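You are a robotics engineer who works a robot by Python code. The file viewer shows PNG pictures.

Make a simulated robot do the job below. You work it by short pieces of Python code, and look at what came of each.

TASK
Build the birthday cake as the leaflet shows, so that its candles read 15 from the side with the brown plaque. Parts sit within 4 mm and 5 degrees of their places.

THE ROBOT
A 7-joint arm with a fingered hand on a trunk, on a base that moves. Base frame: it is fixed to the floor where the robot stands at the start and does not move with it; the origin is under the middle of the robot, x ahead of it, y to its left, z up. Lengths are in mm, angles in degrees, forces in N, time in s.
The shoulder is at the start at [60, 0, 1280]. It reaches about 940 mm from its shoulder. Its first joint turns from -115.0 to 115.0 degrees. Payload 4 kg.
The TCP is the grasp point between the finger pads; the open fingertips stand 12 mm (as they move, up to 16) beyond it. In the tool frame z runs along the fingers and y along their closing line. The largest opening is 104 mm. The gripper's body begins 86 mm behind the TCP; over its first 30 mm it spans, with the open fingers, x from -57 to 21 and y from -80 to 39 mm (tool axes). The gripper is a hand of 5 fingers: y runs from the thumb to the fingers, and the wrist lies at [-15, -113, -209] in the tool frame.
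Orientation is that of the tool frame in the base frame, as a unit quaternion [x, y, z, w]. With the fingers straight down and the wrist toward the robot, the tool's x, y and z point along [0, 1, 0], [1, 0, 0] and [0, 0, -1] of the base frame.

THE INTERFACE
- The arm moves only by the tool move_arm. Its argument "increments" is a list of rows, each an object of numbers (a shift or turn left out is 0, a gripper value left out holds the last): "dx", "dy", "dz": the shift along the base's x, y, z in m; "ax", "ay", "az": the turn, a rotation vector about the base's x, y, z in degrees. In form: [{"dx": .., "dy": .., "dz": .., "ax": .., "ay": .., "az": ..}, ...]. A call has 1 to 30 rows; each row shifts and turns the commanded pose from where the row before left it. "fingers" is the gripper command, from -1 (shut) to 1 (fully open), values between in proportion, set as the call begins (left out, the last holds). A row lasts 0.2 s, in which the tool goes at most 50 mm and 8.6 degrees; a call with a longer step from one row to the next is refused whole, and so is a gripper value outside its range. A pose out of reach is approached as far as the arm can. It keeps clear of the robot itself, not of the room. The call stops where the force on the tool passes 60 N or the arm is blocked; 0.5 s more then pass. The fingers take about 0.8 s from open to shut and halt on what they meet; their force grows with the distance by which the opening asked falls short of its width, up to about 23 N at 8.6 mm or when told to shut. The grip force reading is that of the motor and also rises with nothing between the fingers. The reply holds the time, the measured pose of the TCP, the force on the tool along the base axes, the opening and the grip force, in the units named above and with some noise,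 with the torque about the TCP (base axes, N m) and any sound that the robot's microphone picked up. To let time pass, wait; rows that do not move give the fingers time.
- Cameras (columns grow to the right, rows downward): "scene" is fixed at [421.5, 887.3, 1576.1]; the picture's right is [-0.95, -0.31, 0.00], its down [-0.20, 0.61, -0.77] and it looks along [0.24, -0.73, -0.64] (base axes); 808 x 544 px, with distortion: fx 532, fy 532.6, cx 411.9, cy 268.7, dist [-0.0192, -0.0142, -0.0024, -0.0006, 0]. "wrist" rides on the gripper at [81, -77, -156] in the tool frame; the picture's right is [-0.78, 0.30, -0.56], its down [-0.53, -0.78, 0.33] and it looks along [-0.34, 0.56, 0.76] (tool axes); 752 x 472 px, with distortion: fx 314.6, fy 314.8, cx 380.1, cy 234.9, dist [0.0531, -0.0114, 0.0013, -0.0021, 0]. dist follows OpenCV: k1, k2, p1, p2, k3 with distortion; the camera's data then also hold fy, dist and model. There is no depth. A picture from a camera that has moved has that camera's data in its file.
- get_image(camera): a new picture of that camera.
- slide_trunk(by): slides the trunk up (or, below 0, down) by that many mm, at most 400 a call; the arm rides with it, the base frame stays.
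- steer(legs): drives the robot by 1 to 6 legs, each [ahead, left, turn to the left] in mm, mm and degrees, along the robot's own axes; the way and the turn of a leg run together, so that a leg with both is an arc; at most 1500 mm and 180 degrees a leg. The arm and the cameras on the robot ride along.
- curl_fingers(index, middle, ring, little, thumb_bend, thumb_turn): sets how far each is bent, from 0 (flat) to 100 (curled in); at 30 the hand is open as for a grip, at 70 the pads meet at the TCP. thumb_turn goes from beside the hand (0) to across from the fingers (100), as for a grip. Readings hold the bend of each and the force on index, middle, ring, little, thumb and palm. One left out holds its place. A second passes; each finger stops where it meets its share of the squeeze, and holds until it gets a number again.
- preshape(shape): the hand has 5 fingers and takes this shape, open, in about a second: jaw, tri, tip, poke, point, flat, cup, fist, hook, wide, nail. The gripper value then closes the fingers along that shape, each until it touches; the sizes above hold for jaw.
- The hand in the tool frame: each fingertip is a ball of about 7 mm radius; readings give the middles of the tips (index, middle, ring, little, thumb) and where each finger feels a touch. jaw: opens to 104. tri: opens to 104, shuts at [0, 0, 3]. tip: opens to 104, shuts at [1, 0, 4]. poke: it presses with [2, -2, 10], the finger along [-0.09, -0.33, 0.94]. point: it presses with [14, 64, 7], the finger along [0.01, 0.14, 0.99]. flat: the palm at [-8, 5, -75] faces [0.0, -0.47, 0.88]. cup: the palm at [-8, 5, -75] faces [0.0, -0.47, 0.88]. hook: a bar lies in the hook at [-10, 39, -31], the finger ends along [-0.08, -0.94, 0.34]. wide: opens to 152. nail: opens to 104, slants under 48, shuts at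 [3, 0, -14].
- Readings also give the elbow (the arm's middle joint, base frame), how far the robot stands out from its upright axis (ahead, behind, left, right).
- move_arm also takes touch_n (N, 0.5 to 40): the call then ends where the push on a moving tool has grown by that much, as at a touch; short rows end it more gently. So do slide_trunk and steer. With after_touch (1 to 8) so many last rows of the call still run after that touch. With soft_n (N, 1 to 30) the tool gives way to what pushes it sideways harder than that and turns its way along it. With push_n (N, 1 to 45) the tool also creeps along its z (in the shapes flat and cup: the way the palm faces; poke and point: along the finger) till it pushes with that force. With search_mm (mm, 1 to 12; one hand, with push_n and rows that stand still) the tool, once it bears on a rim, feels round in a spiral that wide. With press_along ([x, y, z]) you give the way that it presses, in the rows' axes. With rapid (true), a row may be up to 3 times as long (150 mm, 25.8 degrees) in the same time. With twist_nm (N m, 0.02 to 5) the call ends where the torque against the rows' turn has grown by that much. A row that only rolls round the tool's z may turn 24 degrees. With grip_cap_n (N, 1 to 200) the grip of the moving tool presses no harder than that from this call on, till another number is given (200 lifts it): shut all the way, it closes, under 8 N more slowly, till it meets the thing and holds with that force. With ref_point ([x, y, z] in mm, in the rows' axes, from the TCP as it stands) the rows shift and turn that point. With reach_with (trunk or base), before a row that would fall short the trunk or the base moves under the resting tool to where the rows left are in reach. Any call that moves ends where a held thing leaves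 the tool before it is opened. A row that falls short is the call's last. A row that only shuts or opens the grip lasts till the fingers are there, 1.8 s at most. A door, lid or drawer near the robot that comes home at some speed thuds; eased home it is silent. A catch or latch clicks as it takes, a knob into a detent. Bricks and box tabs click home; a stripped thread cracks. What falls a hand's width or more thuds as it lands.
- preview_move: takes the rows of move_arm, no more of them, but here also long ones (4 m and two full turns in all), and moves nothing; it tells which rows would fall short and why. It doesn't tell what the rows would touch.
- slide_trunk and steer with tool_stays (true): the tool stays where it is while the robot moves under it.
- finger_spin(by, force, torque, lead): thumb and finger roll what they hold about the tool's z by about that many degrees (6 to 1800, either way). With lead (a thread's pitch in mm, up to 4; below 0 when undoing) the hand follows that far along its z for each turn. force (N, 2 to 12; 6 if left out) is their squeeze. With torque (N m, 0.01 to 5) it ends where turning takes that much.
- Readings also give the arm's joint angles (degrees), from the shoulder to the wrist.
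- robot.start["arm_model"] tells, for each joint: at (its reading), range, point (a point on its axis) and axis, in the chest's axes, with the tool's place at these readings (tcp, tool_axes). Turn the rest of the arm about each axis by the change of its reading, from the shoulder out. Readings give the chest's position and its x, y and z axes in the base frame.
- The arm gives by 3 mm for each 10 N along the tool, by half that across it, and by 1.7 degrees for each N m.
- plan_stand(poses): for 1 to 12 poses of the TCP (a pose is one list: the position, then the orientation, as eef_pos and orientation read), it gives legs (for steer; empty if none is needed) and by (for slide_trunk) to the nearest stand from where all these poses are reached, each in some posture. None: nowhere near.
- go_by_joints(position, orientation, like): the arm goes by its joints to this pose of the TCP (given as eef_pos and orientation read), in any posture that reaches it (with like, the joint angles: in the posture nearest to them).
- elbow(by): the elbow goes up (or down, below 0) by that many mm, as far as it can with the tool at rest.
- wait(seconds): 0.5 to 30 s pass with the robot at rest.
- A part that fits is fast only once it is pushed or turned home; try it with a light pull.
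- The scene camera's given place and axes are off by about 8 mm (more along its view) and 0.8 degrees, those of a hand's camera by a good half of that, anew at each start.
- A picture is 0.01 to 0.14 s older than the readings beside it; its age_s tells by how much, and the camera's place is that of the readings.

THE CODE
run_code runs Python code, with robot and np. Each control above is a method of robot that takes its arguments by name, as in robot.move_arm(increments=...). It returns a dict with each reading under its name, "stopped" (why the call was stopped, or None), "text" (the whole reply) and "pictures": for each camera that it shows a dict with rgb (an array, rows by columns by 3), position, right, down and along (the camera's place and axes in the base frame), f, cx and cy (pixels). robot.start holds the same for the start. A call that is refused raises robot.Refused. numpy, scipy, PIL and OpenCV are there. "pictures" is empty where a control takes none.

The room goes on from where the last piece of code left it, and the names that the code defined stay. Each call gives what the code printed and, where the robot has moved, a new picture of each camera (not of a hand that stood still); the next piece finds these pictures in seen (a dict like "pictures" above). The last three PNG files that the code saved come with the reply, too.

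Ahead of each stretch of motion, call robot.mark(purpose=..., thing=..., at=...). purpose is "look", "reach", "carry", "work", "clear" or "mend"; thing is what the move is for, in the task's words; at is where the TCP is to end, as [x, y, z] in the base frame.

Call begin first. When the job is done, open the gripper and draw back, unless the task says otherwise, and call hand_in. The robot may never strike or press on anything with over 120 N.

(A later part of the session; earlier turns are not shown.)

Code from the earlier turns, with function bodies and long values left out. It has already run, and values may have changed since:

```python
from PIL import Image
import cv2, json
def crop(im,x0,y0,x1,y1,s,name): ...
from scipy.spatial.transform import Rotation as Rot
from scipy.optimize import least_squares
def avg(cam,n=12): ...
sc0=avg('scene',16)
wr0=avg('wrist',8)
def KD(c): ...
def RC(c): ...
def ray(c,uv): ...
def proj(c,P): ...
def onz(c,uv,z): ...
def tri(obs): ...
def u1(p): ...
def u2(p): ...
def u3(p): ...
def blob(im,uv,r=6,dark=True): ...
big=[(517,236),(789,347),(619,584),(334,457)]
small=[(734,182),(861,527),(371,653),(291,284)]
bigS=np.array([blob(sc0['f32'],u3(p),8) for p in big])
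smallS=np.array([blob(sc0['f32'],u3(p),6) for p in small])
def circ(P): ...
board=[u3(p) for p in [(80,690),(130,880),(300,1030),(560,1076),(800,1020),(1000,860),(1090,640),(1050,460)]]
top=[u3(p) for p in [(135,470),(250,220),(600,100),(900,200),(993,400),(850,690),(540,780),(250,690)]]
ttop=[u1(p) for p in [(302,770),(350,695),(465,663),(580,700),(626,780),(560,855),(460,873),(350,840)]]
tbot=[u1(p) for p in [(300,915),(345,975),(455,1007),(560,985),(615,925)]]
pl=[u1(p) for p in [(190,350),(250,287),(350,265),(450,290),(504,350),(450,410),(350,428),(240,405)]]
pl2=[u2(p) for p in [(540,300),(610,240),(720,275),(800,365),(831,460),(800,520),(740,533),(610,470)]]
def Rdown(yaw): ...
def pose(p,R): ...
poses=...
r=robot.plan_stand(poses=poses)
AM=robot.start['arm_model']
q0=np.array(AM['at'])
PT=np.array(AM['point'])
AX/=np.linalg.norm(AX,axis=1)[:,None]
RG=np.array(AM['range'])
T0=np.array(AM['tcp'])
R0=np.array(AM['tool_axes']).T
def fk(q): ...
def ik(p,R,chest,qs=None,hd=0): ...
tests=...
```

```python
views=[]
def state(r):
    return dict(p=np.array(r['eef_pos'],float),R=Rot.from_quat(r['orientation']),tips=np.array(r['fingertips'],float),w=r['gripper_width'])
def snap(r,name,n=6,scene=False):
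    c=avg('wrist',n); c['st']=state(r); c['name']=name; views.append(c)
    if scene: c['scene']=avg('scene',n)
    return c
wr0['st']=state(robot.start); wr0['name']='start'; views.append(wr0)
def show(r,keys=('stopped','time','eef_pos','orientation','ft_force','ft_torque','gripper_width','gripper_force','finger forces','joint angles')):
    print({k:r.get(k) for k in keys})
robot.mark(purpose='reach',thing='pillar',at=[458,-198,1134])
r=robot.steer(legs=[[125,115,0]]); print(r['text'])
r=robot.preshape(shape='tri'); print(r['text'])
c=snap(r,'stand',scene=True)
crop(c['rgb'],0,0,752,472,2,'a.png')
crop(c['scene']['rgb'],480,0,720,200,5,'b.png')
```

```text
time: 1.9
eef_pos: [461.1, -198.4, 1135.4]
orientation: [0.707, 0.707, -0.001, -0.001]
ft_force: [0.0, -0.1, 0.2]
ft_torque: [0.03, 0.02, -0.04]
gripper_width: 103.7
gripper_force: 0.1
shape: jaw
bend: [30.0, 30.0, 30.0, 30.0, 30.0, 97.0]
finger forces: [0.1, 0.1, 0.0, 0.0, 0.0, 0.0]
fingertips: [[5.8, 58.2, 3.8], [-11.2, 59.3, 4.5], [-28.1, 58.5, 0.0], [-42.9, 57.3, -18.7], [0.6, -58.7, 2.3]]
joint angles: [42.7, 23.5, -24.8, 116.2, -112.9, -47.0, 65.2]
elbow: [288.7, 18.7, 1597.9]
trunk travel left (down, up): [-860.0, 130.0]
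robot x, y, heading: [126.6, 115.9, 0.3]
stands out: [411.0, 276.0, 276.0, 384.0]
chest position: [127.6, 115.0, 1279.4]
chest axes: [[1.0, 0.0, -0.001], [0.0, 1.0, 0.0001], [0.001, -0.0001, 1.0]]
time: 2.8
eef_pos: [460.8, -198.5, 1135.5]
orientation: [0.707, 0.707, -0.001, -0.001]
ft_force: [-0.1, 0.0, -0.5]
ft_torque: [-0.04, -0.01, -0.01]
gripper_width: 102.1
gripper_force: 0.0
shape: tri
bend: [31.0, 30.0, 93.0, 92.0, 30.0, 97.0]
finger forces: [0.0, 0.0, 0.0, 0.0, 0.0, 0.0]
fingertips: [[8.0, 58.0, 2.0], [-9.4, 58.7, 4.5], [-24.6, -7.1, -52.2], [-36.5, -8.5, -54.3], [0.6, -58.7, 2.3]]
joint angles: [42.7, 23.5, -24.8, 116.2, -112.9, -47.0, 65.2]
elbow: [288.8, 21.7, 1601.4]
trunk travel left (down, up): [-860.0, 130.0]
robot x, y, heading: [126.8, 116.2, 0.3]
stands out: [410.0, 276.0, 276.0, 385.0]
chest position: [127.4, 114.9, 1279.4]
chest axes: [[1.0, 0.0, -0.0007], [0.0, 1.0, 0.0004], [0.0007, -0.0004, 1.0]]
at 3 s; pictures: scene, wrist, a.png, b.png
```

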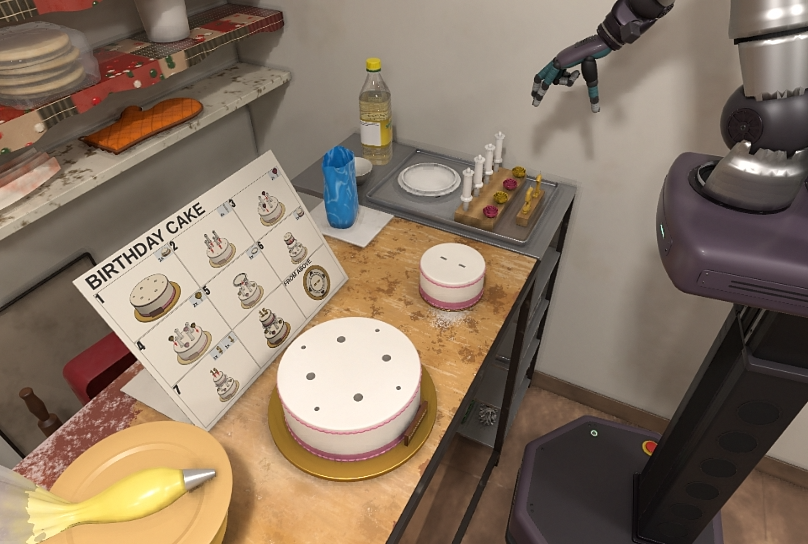

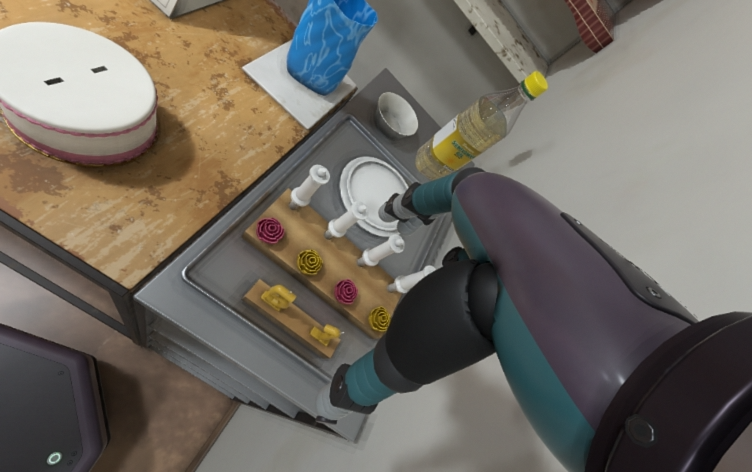

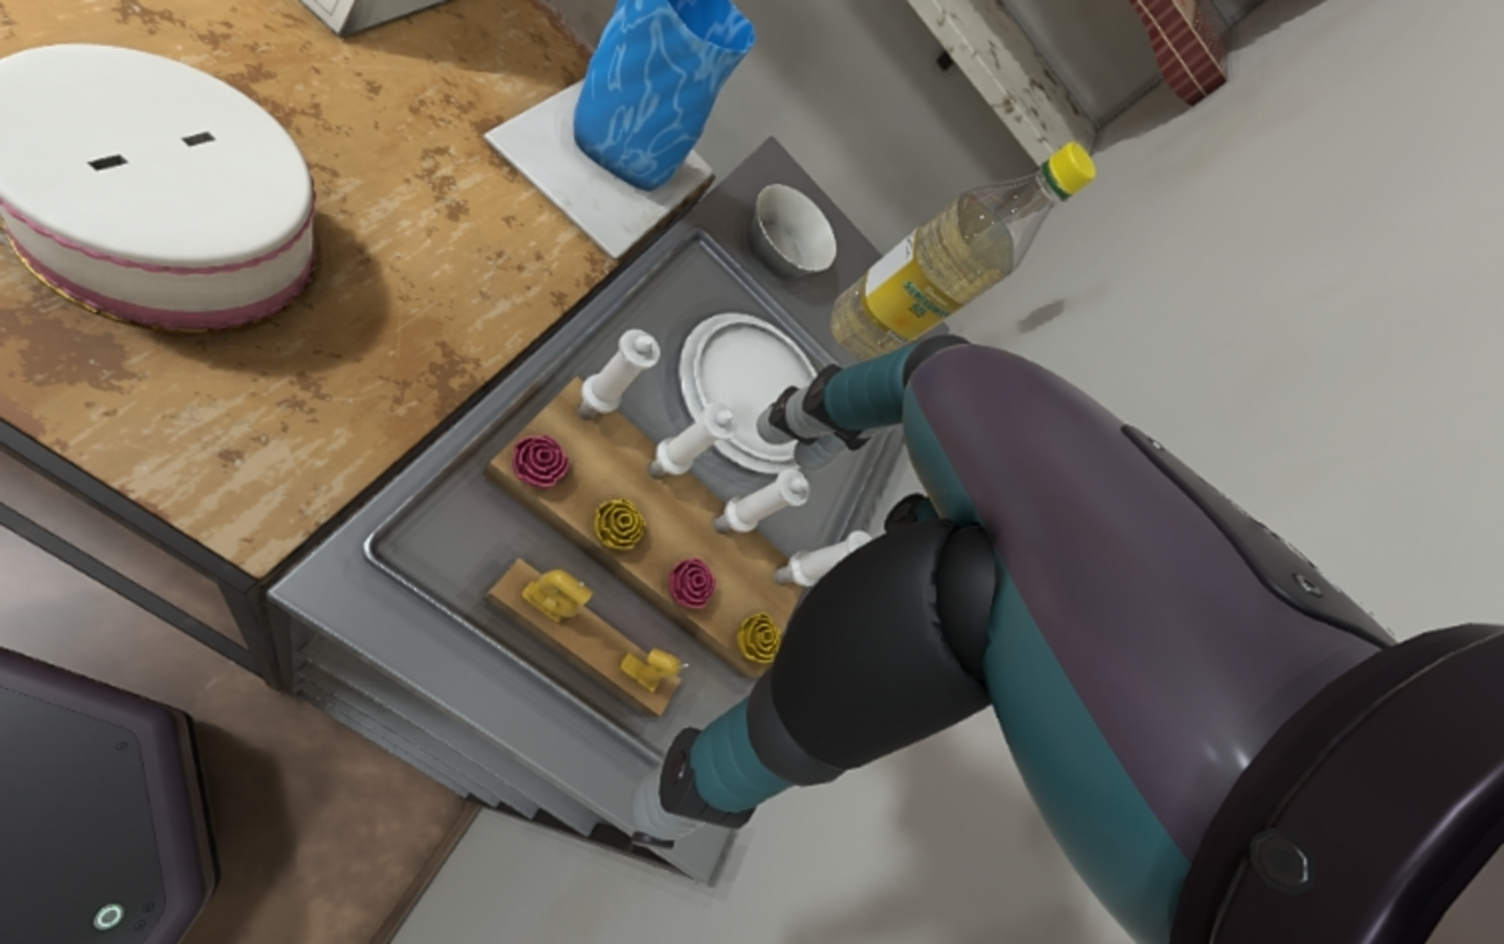

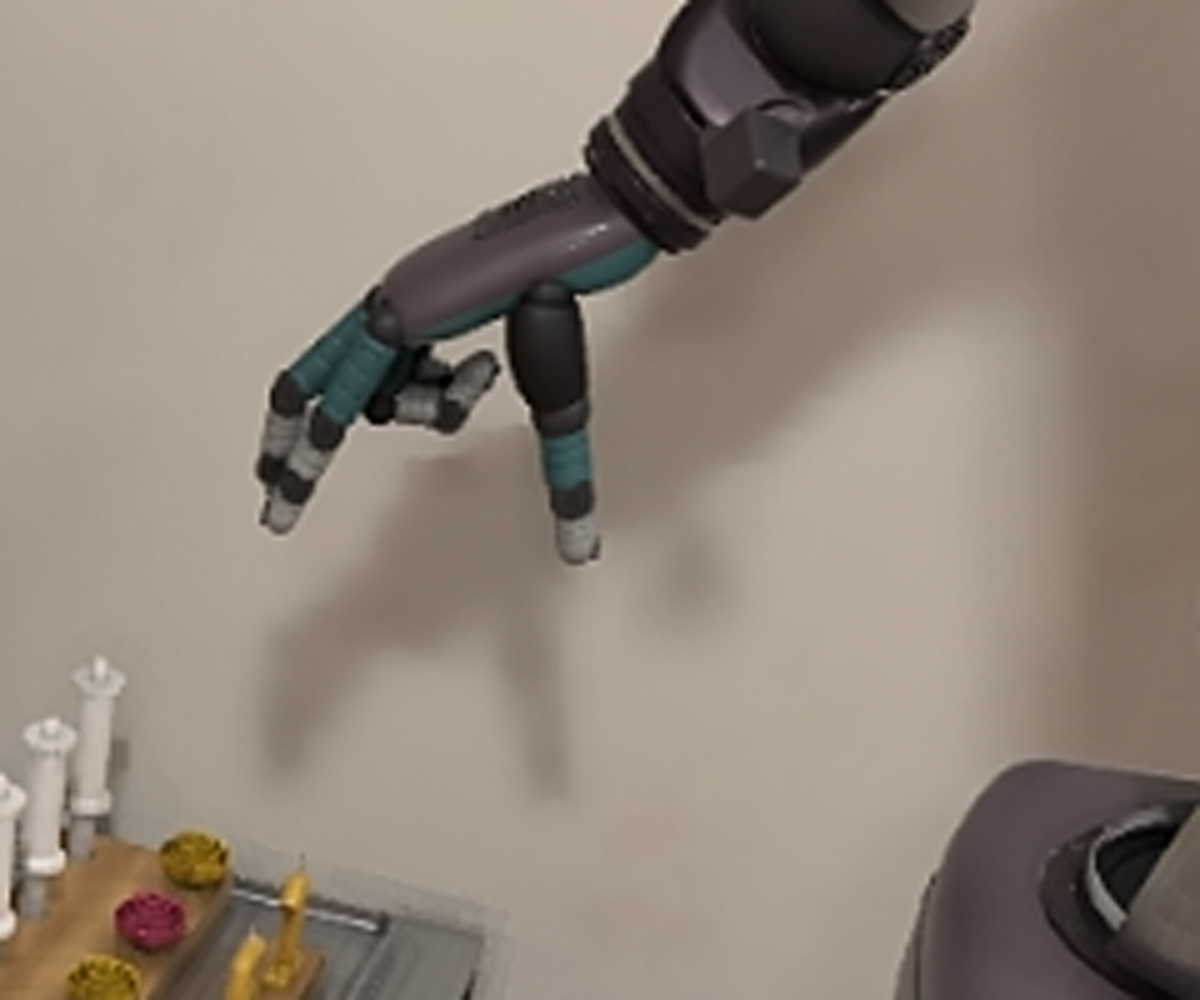

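```python
last=r
def cur(): return np.array(last['eef_pos'],float),Rot.from_quat(last['orientation'])
def fing(w): return float(np.clip(w/104*2-1,-1,1))
def path_rows(wps,R1=None,v=42,w=7.5,rad=40,rot_span=(0,1),p0=None,R0_=None,nmin=1,ramp=2.0):
    p,R=cur()
    if p0 is not None: p=np.array(p0,float)
    if R0_ is not None: R=R0_
    P=[p]+[np.array(x,float) for x in wps]
    pts=[P[0]]
    for i in range(1,len(P)-1):
        a,b,c=P[i-1],P[i],P[i+1]; la,lc=np.linalg.norm(b-a),np.linalg.norm(c-b)
        ra=min(rad,la*0.5); rc=min(rad,lc*0.5)
        s=b+(a-b)/la*ra; e=b+(c-b)/lc*rc
        for t in np.linspace(0,1,15): pts.append((1-t)**2*s+2*t*(1-t)*b+t*t*e)
    pts.append(P[-1]); pts=np.array(pts)
    L=np.r_[0,np.cumsum(np.linalg.norm(np.diff(pts,axis=0),axis=1))]; tot=max(L[-1],1e-6)
    rv=np.zeros(3) if R1 is None else (R1*R.inv()).as_rotvec(degrees=True)
    for n in range(nmin,200):
        k=np.arange(n)+.5; sp=np.minimum(1,np.minimum(k+.3,n-k+.3)/(ramp+.3)); s=np.r_[0,np.cumsum(sp)]/sp.sum()
        Q=np.array([np.interp(s*tot,L,pts[:,j]) for j in range(3)]).T
        f=np.clip((s-rot_span[0])/(rot_span[1]-rot_span[0]),0,1)
        d=np.diff(Q,axis=0); a=np.diff(f)[:,None]*rv
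        if np.linalg.norm(d,axis=1).max()<=v and np.linalg.norm(a,axis=1).max()<=w: break
    return [dict(dx=float(x[0]/1e3),dy=float(x[1]/1e3),dz=float(x[2]/1e3),ax=float(y[0]),ay=float(y[1]),az=float(y[2])) for x,y in zip(d,a)]
def mv(rows,quiet=False,**kw):
    global last
    assert len(rows)<=30,len(rows)
    last=robot.move_arm(increments=rows,**kw)
    if not quiet: rep()
    return last
def rep():
    p,R=cur(); z=R.apply([0,0,1]); y=R.apply([0,1,0])
    print('t',last['time'],'stop',last['stopped'],'p',p,'yaw %.1f'%np.degrees(np.arctan2(y[1],y[0])),'z',np.round(z*57.3,1)[:2],'F',last['ft_force'],'T',last['ft_torque'],'w',last['gripper_width'],'g',last['gripper_force'],'ff',last['finger forces'],'q',np.round(last['joint angles']))
    for l in last['text'].split('\n'):
        if not any(l.startswith(k) for k in ('time','eef_pos','orientation','ft_force:','ft_torque','gripper_','shape','bend','finger forces','fingertips','joint angles','elbow','trunk travel','robot x','stands out','chest')): print('   |',l)
def prev(rows):
    t=robot.preview_move(increments=rows)['text']; print('preview:',t); return t
tgt=[628,-152,1035]
rows=path_rows([[600,-160,1090],tgt],Rdown(-15),v=40); prev(rows)
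robot.mark(purpose='reach',thing='pillar',at=tgt)
mv(rows,fingers=fing(56)); print(last['fingertips'])
c=snap(last,'overp1',scene=True)
crop(c['rgb'],0,0,752,472,2,'a.png')
```

```text
preview: every row is in reach
fingertips at the last pose, as now bent (base frame): [[685.0, -158.0, 1032.0], [681.0, -175.0, 1031.0], [613.0, -174.0, 1087.0], [608.0, -184.0, 1090.0], [570.0, -136.0, 1033.0]]
t 5.3 stop None p [ 627.4 -152.1 1034.9] yaw -15.0 z [-0.1 -0.1] F [0.4, -0.3, -0.8] T [-0.04, 0.02, -0.03] w 55.1 g 0.1 ff [0.0, 0.1, 0.0, 0.1, 0.0, 0.1] q [ 27.  42. -13. 108. -76. -21.  62.]
   | joints allow a turn about the tool's z of: [210.0, -320.0]
[[9.0, 35.2, 4.8], [-9.5, 35.4, 3.7], [-25.0, -6.1, -55.1], [-36.4, -8.7, -62.0], [0.0, -35.6, 2.9]]
at 5 s; pictures: scene, wrist, a.png
```

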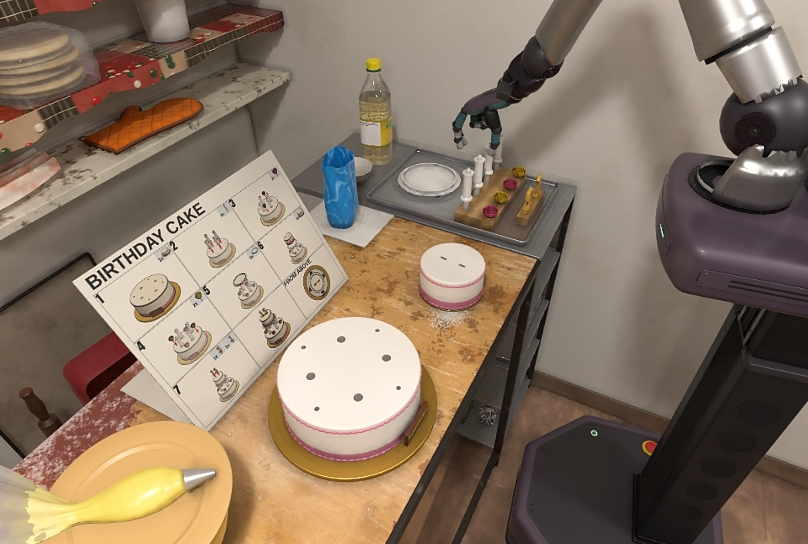

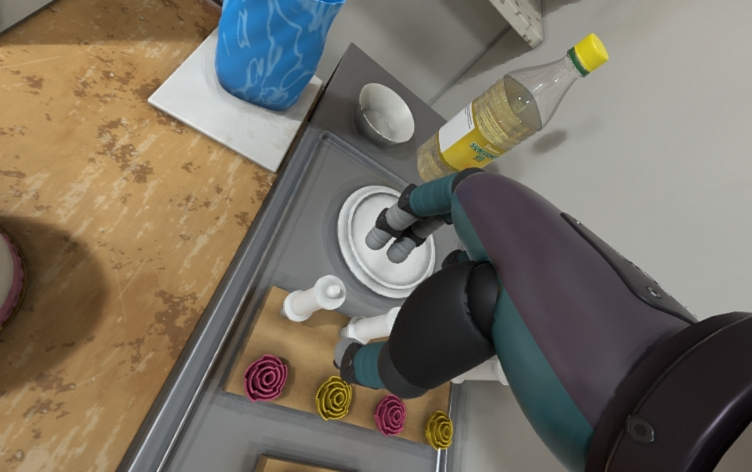

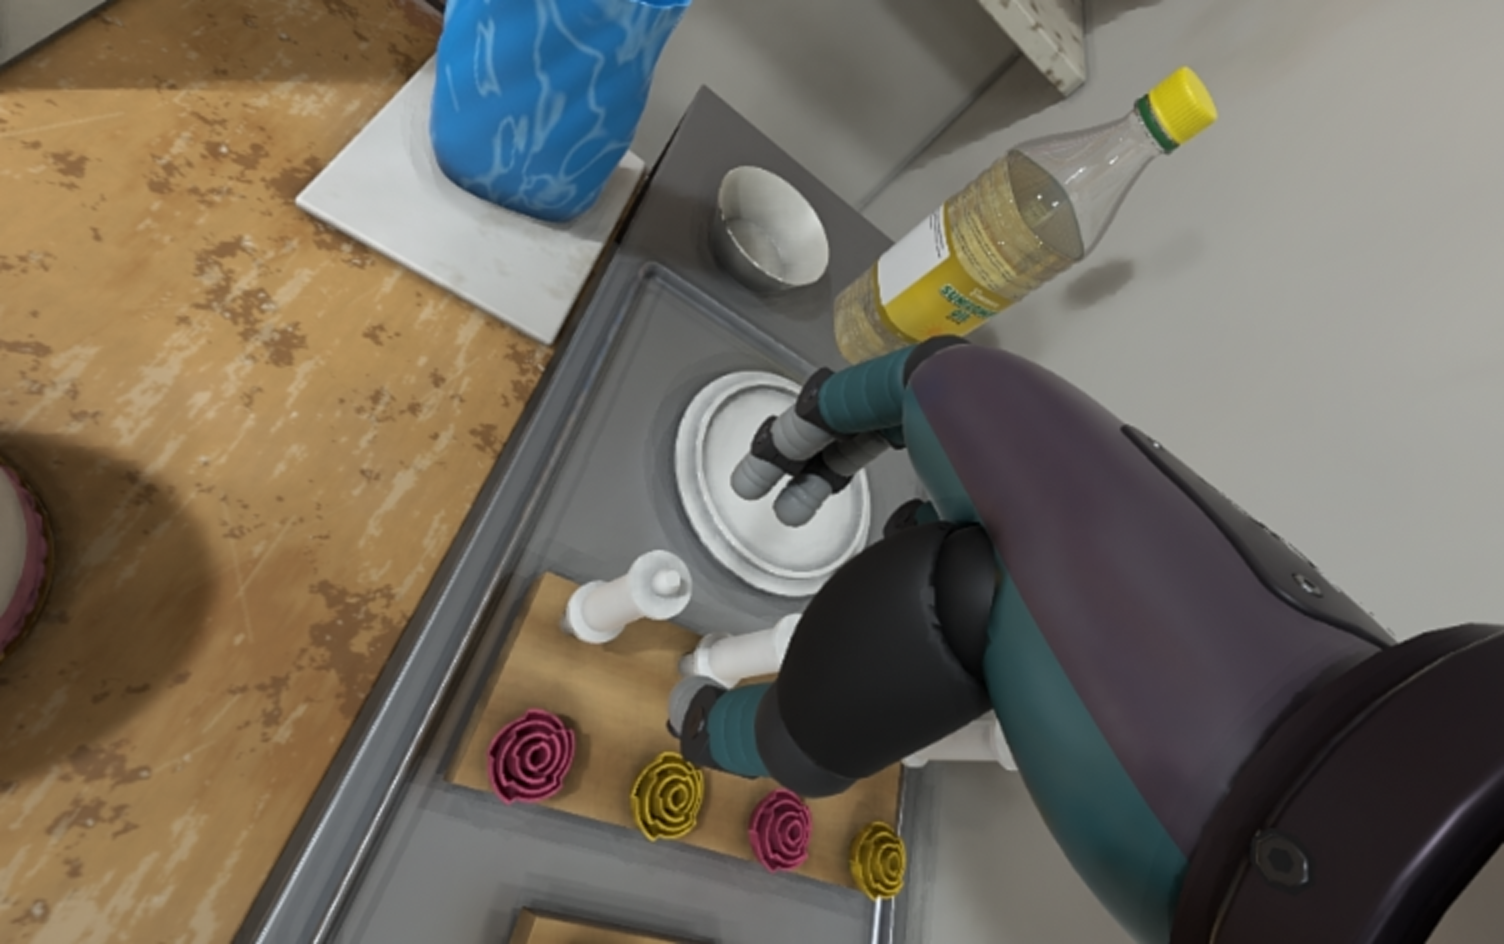

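```python
for i in range(4):
    g=robot.get_image(camera='wrist'); p=g['pictures']['wrist']; print(p['position'],np.round(p['along'],4).tolist(),g['text'][:100])
for v in views:
    st=v['st']; print(v['name'],st['R'].inv().apply(v['position']-st['p']),(st['R'].inv()*Rot.from_matrix(RC(v))).as_rotvec(degrees=True))
def mark_pts(im,pts,s,x0=0,y0=0,col=(255,0,0)):
    for p in np.reshape(pts,(-1,2)):
        q=(int(round((p[0]-x0+.5)*s-.5)),int(round((p[1]-y0+.5)*s-.5)))
        cv2.drawMarker(im,q,col,cv2.MARKER_CROSS,9,1)
def cropm(c,x0,y0,x1,y1,s,name,pts=None,curves=(),gain=None):
    src=c['f32'] if 'f32' in c else c['rgb'].astype(np.float32)
    x0,y0,x1,y1=map(int,(x0,y0,x1,y1))
    Mx=np.float32([[s,0,(.5-x0)*s-.5],[0,s,(.5-y0)*s-.5]])
    im=cv2.warpAffine(src,Mx,(int((x1-x0)*s),int((y1-y0)*s)),flags=cv2.INTER_CUBIC)
    if gain: im=(im-gain[0])*255/(gain[1]-gain[0])
    im=np.clip(im,0,255).astype(np.uint8)
    if pts is not None: mark_pts(im,pts,s,x0,y0)
    for cu in curves:
        q=((np.array(cu)-[x0,y0]+.5)*s-.5)
        for z in q: cv2.circle(im,(int(round(z[0])),int(round(z[1]))),1,(0,255,0),-1)
    if name: Image.fromarray(im).save(name)
    return im
def un(x0,y0,s): return lambda p:np.array([x0+(p[0]+.5)/s-.5,y0+(p[1]+.5)/s-.5])
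st=c['st']; tp=st['p']+st['R'].apply(st['tips'])
cropm(c,230,190,470,460,5,'a.png',proj(c,tp))
cropm(views[1],230,140,420,370,6,'b.png')
cropm(views[0],200,30,420,260,6,'c.png')
```

```text
[ 576.   -53.2 1190.3] [0.4503, -0.4686, -0.7601] taken
[ 576.   -53.2 1190.3] [0.4503, -0.4686, -0.7601] taken
[ 576.   -53.2 1190.3] [0.4503, -0.4686, -0.7601] taken
[ 576.   -53.2 1190.3] [0.4503, -0.4686, -0.7601] taken
start [  81.02  -75.82 -155.88] [-38.7   38.62 143.58]
stand [  82.3   -77.24 -154.18] [-38.6   38.74 143.58]
overp1 [  82.04  -75.37 -155.44] [-38.73  38.59 143.61]
at 5 s; pictures: a.png, b.png, c.png
```

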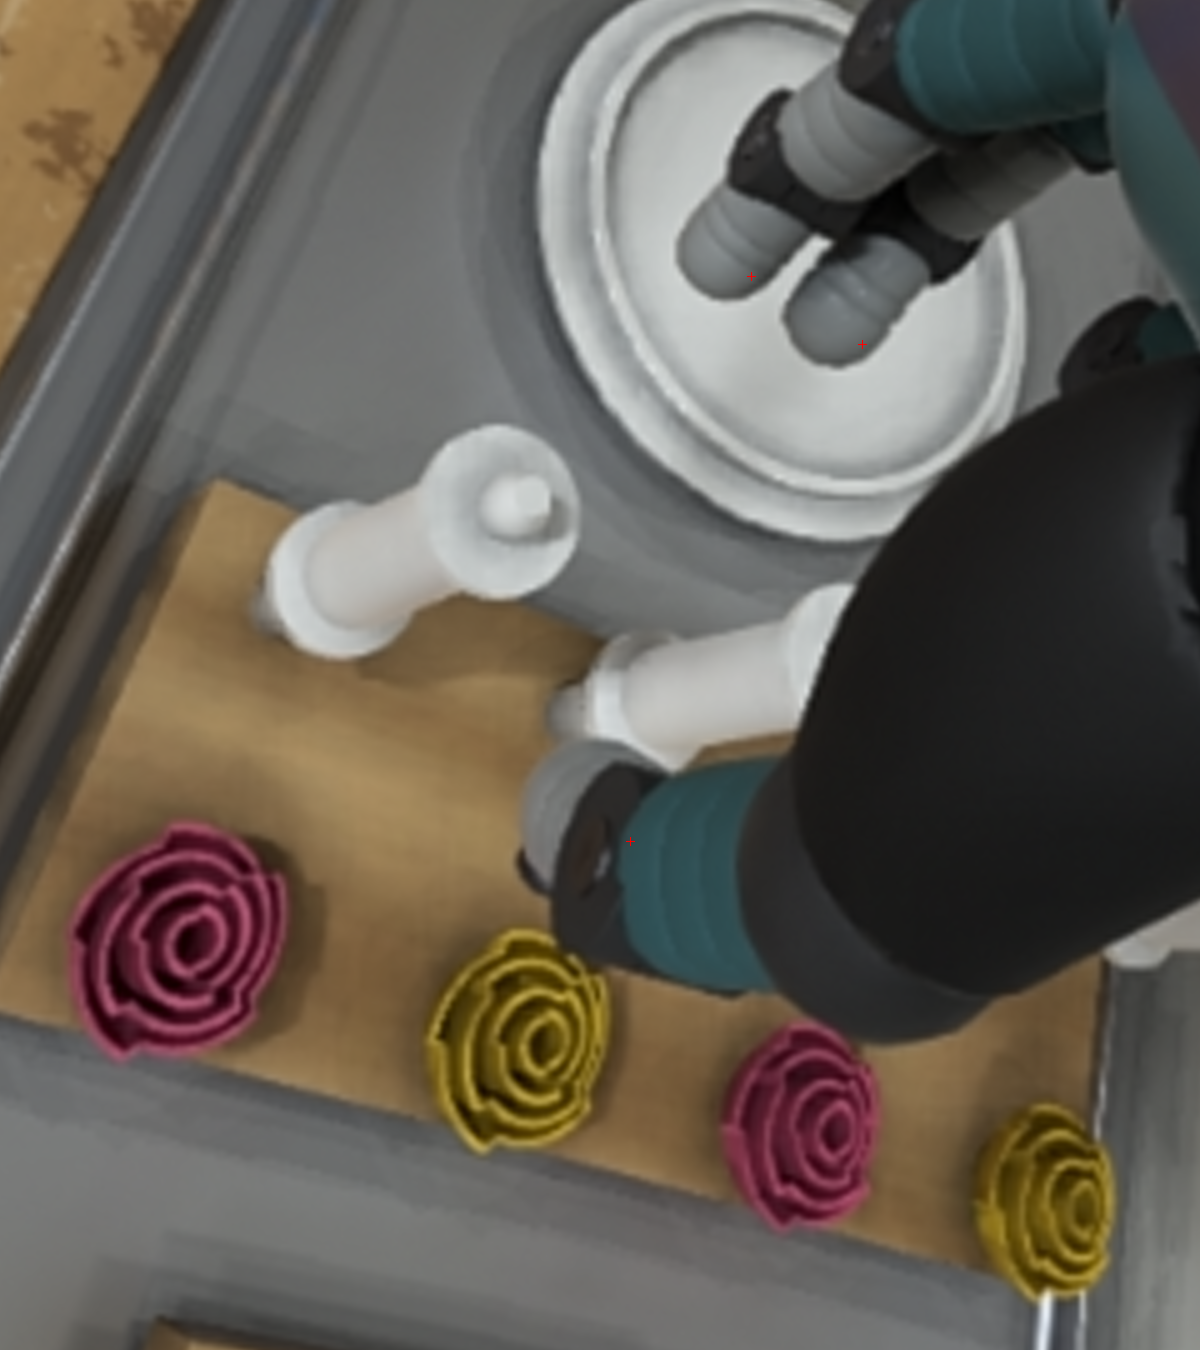

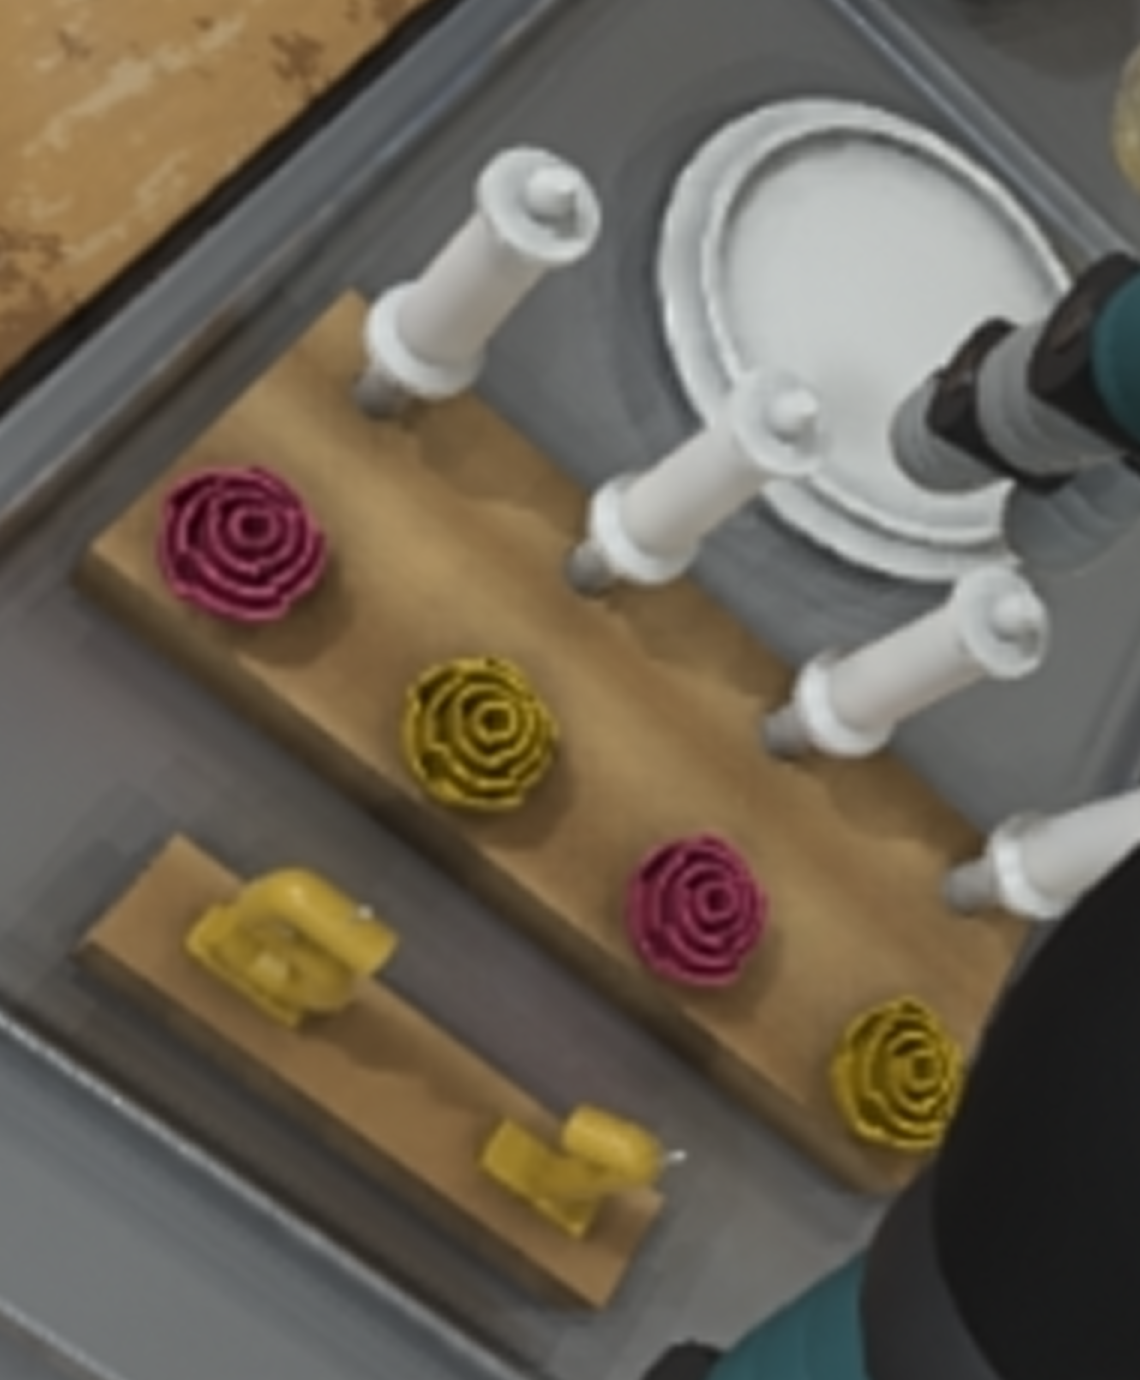

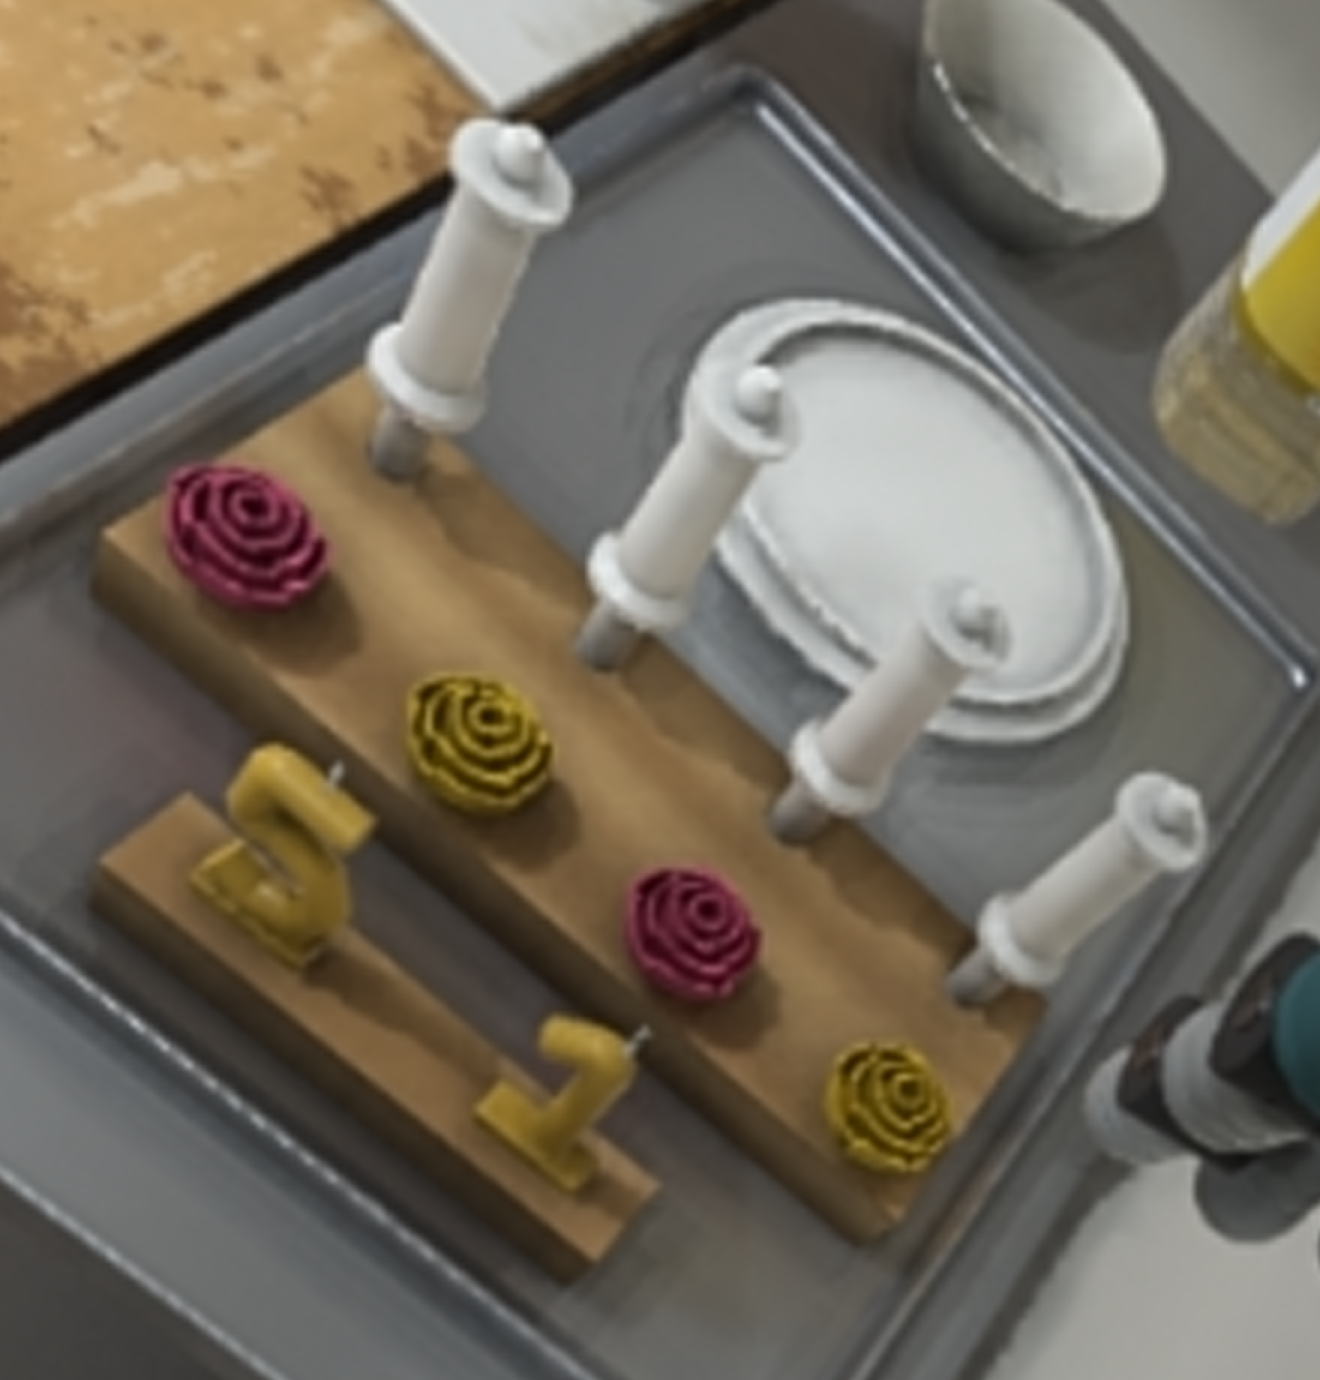

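```python
from scipy.sparse import lil_matrix
sc0['name']='scene'
CAL=dict(w=np.zeros(6),s=np.zeros(6),zt=850.)
def corr(c,x=None):
    if x is None: x=CAL['s'] if c['f']>500 else CAL['w']
    R=RC(c); R2=R@Rot.from_rotvec(np.radians(x[3:])).as_matrix()
    d=dict(c); d['position']=np.array(c['position'])+R@x[:3]; d['right'],d['down'],d['along']=R2.T
    return d
# nominal camera in the tool frame
CT=np.mean([v['st']['R'].inv().apply(v['position']-v['st']['p']) for v in views],0)
CR=Rot.concatenate([v['st']['R'].inv()*Rot.from_matrix(RC(v)) for v in views]).mean()
def toolpose(c):
    R=Rot.from_matrix(RC(c))*CR.inv(); return np.array(c['position'])-R.apply(CT),R
GX=np.arange(430,900,1.0);GY=np.arange(-150,650,1.0)
def ortho(c,z,gx=GX,gy=GY):
    X,Y=np.meshgrid(gx,gy); P=np.c_[X.ravel(),Y.ravel(),np.full(X.size,z)]
    Xc=(P-c['position'])@RC(c); zz=np.maximum(Xc[:,2],1e-3); x=Xc[:,0]/zz; y=Xc[:,1]/zz; r2=x*x+y*y; k1,k2,p1,p2,_=c['dist']
    f=1+k1*r2+k2*r2*r2; u=c['f']*(x*f+2*p1*x*y+p2*(r2+2*x*x))+c['cx']; v=c['fy']*(y*f+p1*(r2+2*y*y)+2*p2*x*y)+c['cy']
    bad=(r2>2.3)|(Xc[:,2]<10); u[bad]=-10; v[bad]=-10
    return cv2.remap(c['f32'],u.reshape(X.shape).astype(np.float32),v.reshape(X.shape).astype(np.float32),cv2.INTER_CUBIC,borderValue=(0,0,0))
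def woodmask(o):
    r,g,b=o[...,0],o[...,1],o[...,2]
    return ((r>b*1.25+5)&(r>g*1.1)&(g>b*1.08)&(r>70)).astype(np.float32)
def prep(c,z):
    o=ortho(corr(c),z); g=np.log(o.mean(2).clip(5,255)); g=cv2.GaussianBlur(g,(0,0),1.3)-cv2.GaussianBlur(g,(0,0),7)
    return g,cv2.blur(woodmask(o),(41,41))>0.985
def table_tracks(cams,z,rng=14,step=26):
    G=[prep(c,z) for c in cams]; tr=[]; h=16
    for j in range(40,len(GY)-40,step):
        for i in range(40,len(GX)-40,step):
            ok=[k for k in range(len(cams)) if G[k][1][j,i]]
            if len(ok)<2: continue
            P=np.array([GX[i],GY[j],z]); ref=min(ok,key=lambda k:np.linalg.norm(cams[k]['position']-P))
            T=G[ref][0][j-h:j+h+1,i-h:i+h+1]
            gy_,gx_=np.gradient(T); ev=np.linalg.eigvalsh([[np.mean(gx_**2),np.mean(gx_*gy_)],[np.mean(gx_*gy_),np.mean(gy_**2)]])
            if ev[0]<0.25*ev[1] or T.std()<0.012: continue
            ob=[(cams[ref]['name'],proj(corr(cams[ref]),P))]
            for k in ok:
                if k==ref: continue
                m=cv2.matchTemplate(G[k][0][j-h-rng:j+h+rng+1,i-h-rng:i+h+rng+1],T,cv2.TM_CCOEFF_NORMED)
                _,mx,_,(a,b)=cv2.minMaxLoc(m)
                if mx<0.8 or a in(0,2*rng) or b in(0,2*rng): continue
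                da=.5*(m[b,a-1]-m[b,a+1])/(m[b,a-1]-2*mx+m[b,a+1]); db=.5*(m[b-1,a]-m[b+1,a])/(m[b-1,a]-2*mx+m[b+1,a])
                ob.append((cams[k]['name'],proj(corr(cams[k]),P+[a+da-rng,b+db-rng,0])))
            if len(ob)>1: tr.append((P,ob))
    return tr
OBS={}
def add(view,f,**kw):
    for k,p in kw.items(): OBS.setdefault(k,{})[view]=f(p)
add('overp1',un(230,190,5),r1=(197,940),r2=(543,1048),r3=(833,1130),r4=(1082,1209),p1=(499,511),bFL=(217,480))
add('stand',un(230,140,6),r1=(253,526),r2=(492,719),r3=(714,900),r4=(919,1069),p1=(537,206),p2=(779,421),p3=(1003,622),bNL=(90,547),bFL=(355,289),cFL=(180,833),cNL=(85,938),w1=(683,1156),w5=(366,911))
add('start',un(200,30,6),r1=(252,505),r2=(488,714),r3=(707,908),r4=(907,1088),p1=(512,172),p2=(749,412),p3=(964,622),p4=(1160,820),bNL=(103,533),cFL=(190,793),cNL=(100,862),w1=(647,1029),w5=(341,763))
add('scene',un(360,110,5),p1=(541,311),p2=(598,246),p3=(650,186),p4=(699,130),bFL=(476,508),bNL=(667,562))
cams=lambda:{v['name']:v for v in views+[sc0]}
OBS['s1']={'scene':blob(sc0['f32'],u1((418,741)),6),'stand':blob(views[1]['f32'],(99,69.5),12)}
OBS['s2']={'scene':blob(sc0['f32'],u1((511,778)),6),'stand':blob(views[1]['f32'],(53.5,81),12)}
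f2=un(230,190,5)
TIPS=[('overp1',views[2]['st']['tips'][0],f2((729,247)),1.0),('overp1',views[2]['st']['tips'][1],f2((835,315)),1.0),('overp1',views[2]['st']['tips'][4],f2((590,806)),2.0)]
def fastproj(c,P):
    Xc=(P-c['position'])@np.array([c['right'],c['down'],c['along']]).T; x=Xc[:,0]/Xc[:,2]; y=Xc[:,1]/Xc[:,2]; r2=x*x+y*y; k1,k2,p1,p2,_=c['dist']; f=1+k1*r2+k2*r2*r2
    return np.c_[c['f']*(x*f+2*p1*x*y+p2*(r2+2*x*x))+c['cx'],c['fy']*(y*f+p1*(r2+2*y*y)+2*p2*x*y)+c['cy']]
PTS={};DV={}
def BA(tr,sv=(0.4,0.05),verbose=True,extra=None):
    C=cams(); names=[k for k in OBS if len(OBS[k])>1]; vn=[v['name'] for v in views]
    P0=[tri([(corr(C[v]),uv) for v,uv in OBS[k].items()])[0] for k in names]
    nb=13+6*len(vn); x0=np.r_[CAL['w'],CAL['s'],CAL['zt'],np.zeros(6*len(vn)),np.ravel(P0),np.ravel([t[0][:2] for t in tr])]
    ob={n:[] for n in C}
    for i,k in enumerate(names):
        for v,uv in OBS[k].items(): ob[v].append((i,*uv,0.4))
    for i,t in enumerate(tr):
        for v,uv in t[1]: ob[v].append((len(names)+i,*uv,0.5))
    ob={k:np.array(v) for k,v in ob.items() if len(v)}
    def unpack(x):
        P=x[nb:nb+3*len(names)].reshape(-1,3); Q=x[nb+3*len(names):].reshape(-1,2)
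        return np.r_[P,np.c_[Q,np.full(len(Q),x[12])]]
    def cam(n,x): return corr(C[n],x[6:12]) if n=='scene' else corr(C[n],x[:6]+x[13+6*vn.index(n):19+6*vn.index(n)])
    def f(x):
        P=unpack(x); res=[]
        for n,o in ob.items(): res.append(((fastproj(cam(n,x),P[o[:,0].astype(int)])-o[:,1:3])/o[:,3:4]).ravel())
        for n,t,uv,s in TIPS:
            p,R=toolpose(C[n]); res.append((fastproj(corr(C[n],x[:6]),(p+R.apply(t))[None])[0]-uv)/s)
        res+= [x[:3]/3,x[3:6]/.4,x[6:9]/7,x[9:12]/.7,(x[13:nb].reshape(-1,6)/np.repeat(sv,3)).ravel()]
        return np.concatenate(res)
    n=len(f(x0)); Sp=lil_matrix((n,len(x0)),dtype=int); Sp[:,:nb]=1; r=0
    for k,o in ob.items():
        for i in o[:,0].astype(int):
            if i<len(names): Sp[r:r+2,nb+3*i:nb+3*i+3]=1
            else: j=nb+3*len(names)+2*(i-len(names)); Sp[r:r+2,j:j+2]=1
            r+=2
    from scipy.optimize._numdiff import approx_derivative,group_columns
    grp=group_columns(Sp); x=x0.copy()
    for it in range(12):
        r_=f(x); J=approx_derivative(f,x,method='2-point',abs_step=1e-4,sparsity=(Sp,grp)).toarray(); w=1/np.sqrt(1+(r_/1.5)**2) if it>1 else np.ones(n)
        Hh=(J*w[:,None]).T@(J*w[:,None]); x=x-np.linalg.solve(Hh,(J*w[:,None]).T@(r_*w))
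    sd=np.sqrt(np.diag(np.linalg.inv(Hh))); r_=f(x)
    CAL.update(w=x[:6],s=x[6:12],zt=x[12]); P=unpack(x)
    for i,k in enumerate(names): PTS[k]=P[i]
    for i,k in enumerate(vn): DV[k]=x[13+6*i:19+6*i]
    if verbose:
        print('w',x[:6],sd[:6],'\ns',x[6:12],sd[6:12],'zt',x[12],sd[12]); r=0
        for k,o in ob.items():
            e=r_[r:r+2*len(o)].reshape(-1,2)*o[:,3:4]; r+=2*len(o); print(' ',k,len(o),'rms px %.2f'%np.sqrt((e**2).mean()),DV.get(k))
        print('tips',r_[r:r+2*len(TIPS)])
        for i,k in enumerate(names): print(' ',k,P[i],sd[nb+3*i:nb+3*i+3])
for it in range(2):
    tr=table_tracks(views+[sc0],CAL['zt']); print(len(tr)); BA(tr,verbose=it==1)
```

```text
49
51
w [ 5.26  2.44  0.87 -0.23 -0.45 -0.23] [0.77 0.61 2.   0.11 0.17 0.14] 
s [-1.11 -1.02 -4.37 -0.42 -0.38 -0.18] [4.79 3.81 4.05 0.18 0.22 0.13] zt 839.9230477898111 1.7572999262403466
  start 43 rms px 0.13 [-0.14 -0.07  0.01 -0.   -0.    0.02]
  stand 66 rms px 0.14 [ 1.03 -0.07 -0.13 -0.03  0.01  0.01]
  overp1 43 rms px 0.10 [-0.12  0.15  0.15  0.03 -0.02 -0.04]
  scene 39 rms px 0.08 None
tips [-0.69 -0.08  0.5   0.16  0.38  0.01]
  r1 [ 579.42 -144.02  895.56] [1.07 1.15 1.75]
  r2 [ 567.96 -210.5   897.15] [1.06 1.15 1.73]
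  r3 [ 558.28 -278.18  896.17] [1.07 1.17 1.76]
  r4 [ 547.45 -345.48  896.65] [1.1  1.21 1.82]
  p1 [ 640.75 -153.18  968.97] [1.06 1.09 1.67]
  bFL [ 661.93 -134.06  870.35] [1.22 1.27 1.99]
  p2 [ 631.12 -221.16  968.1 ] [1.32 1.11 1.83]
  p3 [ 620.6  -288.62  968.79] [1.39 1.19 1.89]
  bNL [ 566.76 -119.35  870.03] [1.22 1.22 1.91]
  cFL [ 521.91 -167.97  865.57] [1.44 1.21 2.62]
  cNL [ 493.84 -163.09  864.58] [1.35 1.23 2.57]
  w1 [ 489.31 -276.04  939.11] [1.26 1.16 2.22]
  w5 [ 501.98 -196.9   939.01] [1.28 1.09 2.19]
  p4 [ 610.04 -355.47  968.08] [1.68 1.32 2.02]
  s1 [626.76  92.01 912.01] [1.39 1.52 1.85]
  s2 [586.05 103.02 912.03] [1.37 1.56 1.86]
at 5 s; pictures: none, as the robot has not moved
```

```python
tgt=[640,-153,936]
rows=path_rows([[640,-153,1000],tgt],Rdown(-15),v=28,rad=20); prev(rows)
robot.mark(purpose='reach',thing='pillar',at=tgt)
mv(rows)
c=snap(last,'atp1',scene=True)
def circle3(cen,r,n=60,R=None):
    t=np.linspace(0,2*np.pi,n,endpoint=False); P=np.c_[r*np.cos(t),r*np.sin(t),0*t]
    if R is not None: P=R.apply(P)
    return P+cen
cc=corr(c); p,R=toolpose(c); print(p)
cropm(c,250,170,480,400,5,'a.png',proj(cc,p+R.apply(c['st']['tips'])),[proj(cc,circle3(PTS['p1'],14)),proj(cc,circle3(PTS['p1']-[0,0,70],14))])
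cropm(c['scene'],420,110,540,230,9,'b.png')
```

```text
preview: every row is in reach
fingertips at the last pose, as now bent (base frame): [[675.0, -152.0, 933.0], [671.0, -170.0, 933.0], [626.0, -174.0, 991.0], [622.0, -185.0, 998.0], [605.0, -143.0, 933.0]]
t 7.2 stop None p [ 638.8 -152.7  937.2] yaw -15.0 z [ 0.1 -0.1] F [0.3, 0.2, 0.6] T [-0.02, 0.01, 0.0] w 55.1 g 0.0 ff [0.0, 0.0, 0.0, 0.1, 0.1, 0.1] q [ 23.  58. -16. 102. -53. -27.  45.]
   | joints allow a turn about the tool's z of: [210.0, -320.0]
[ 639.87 -154.46  937.  ]
at 7 s; pictures: scene, wrist, a.png, b.png
```

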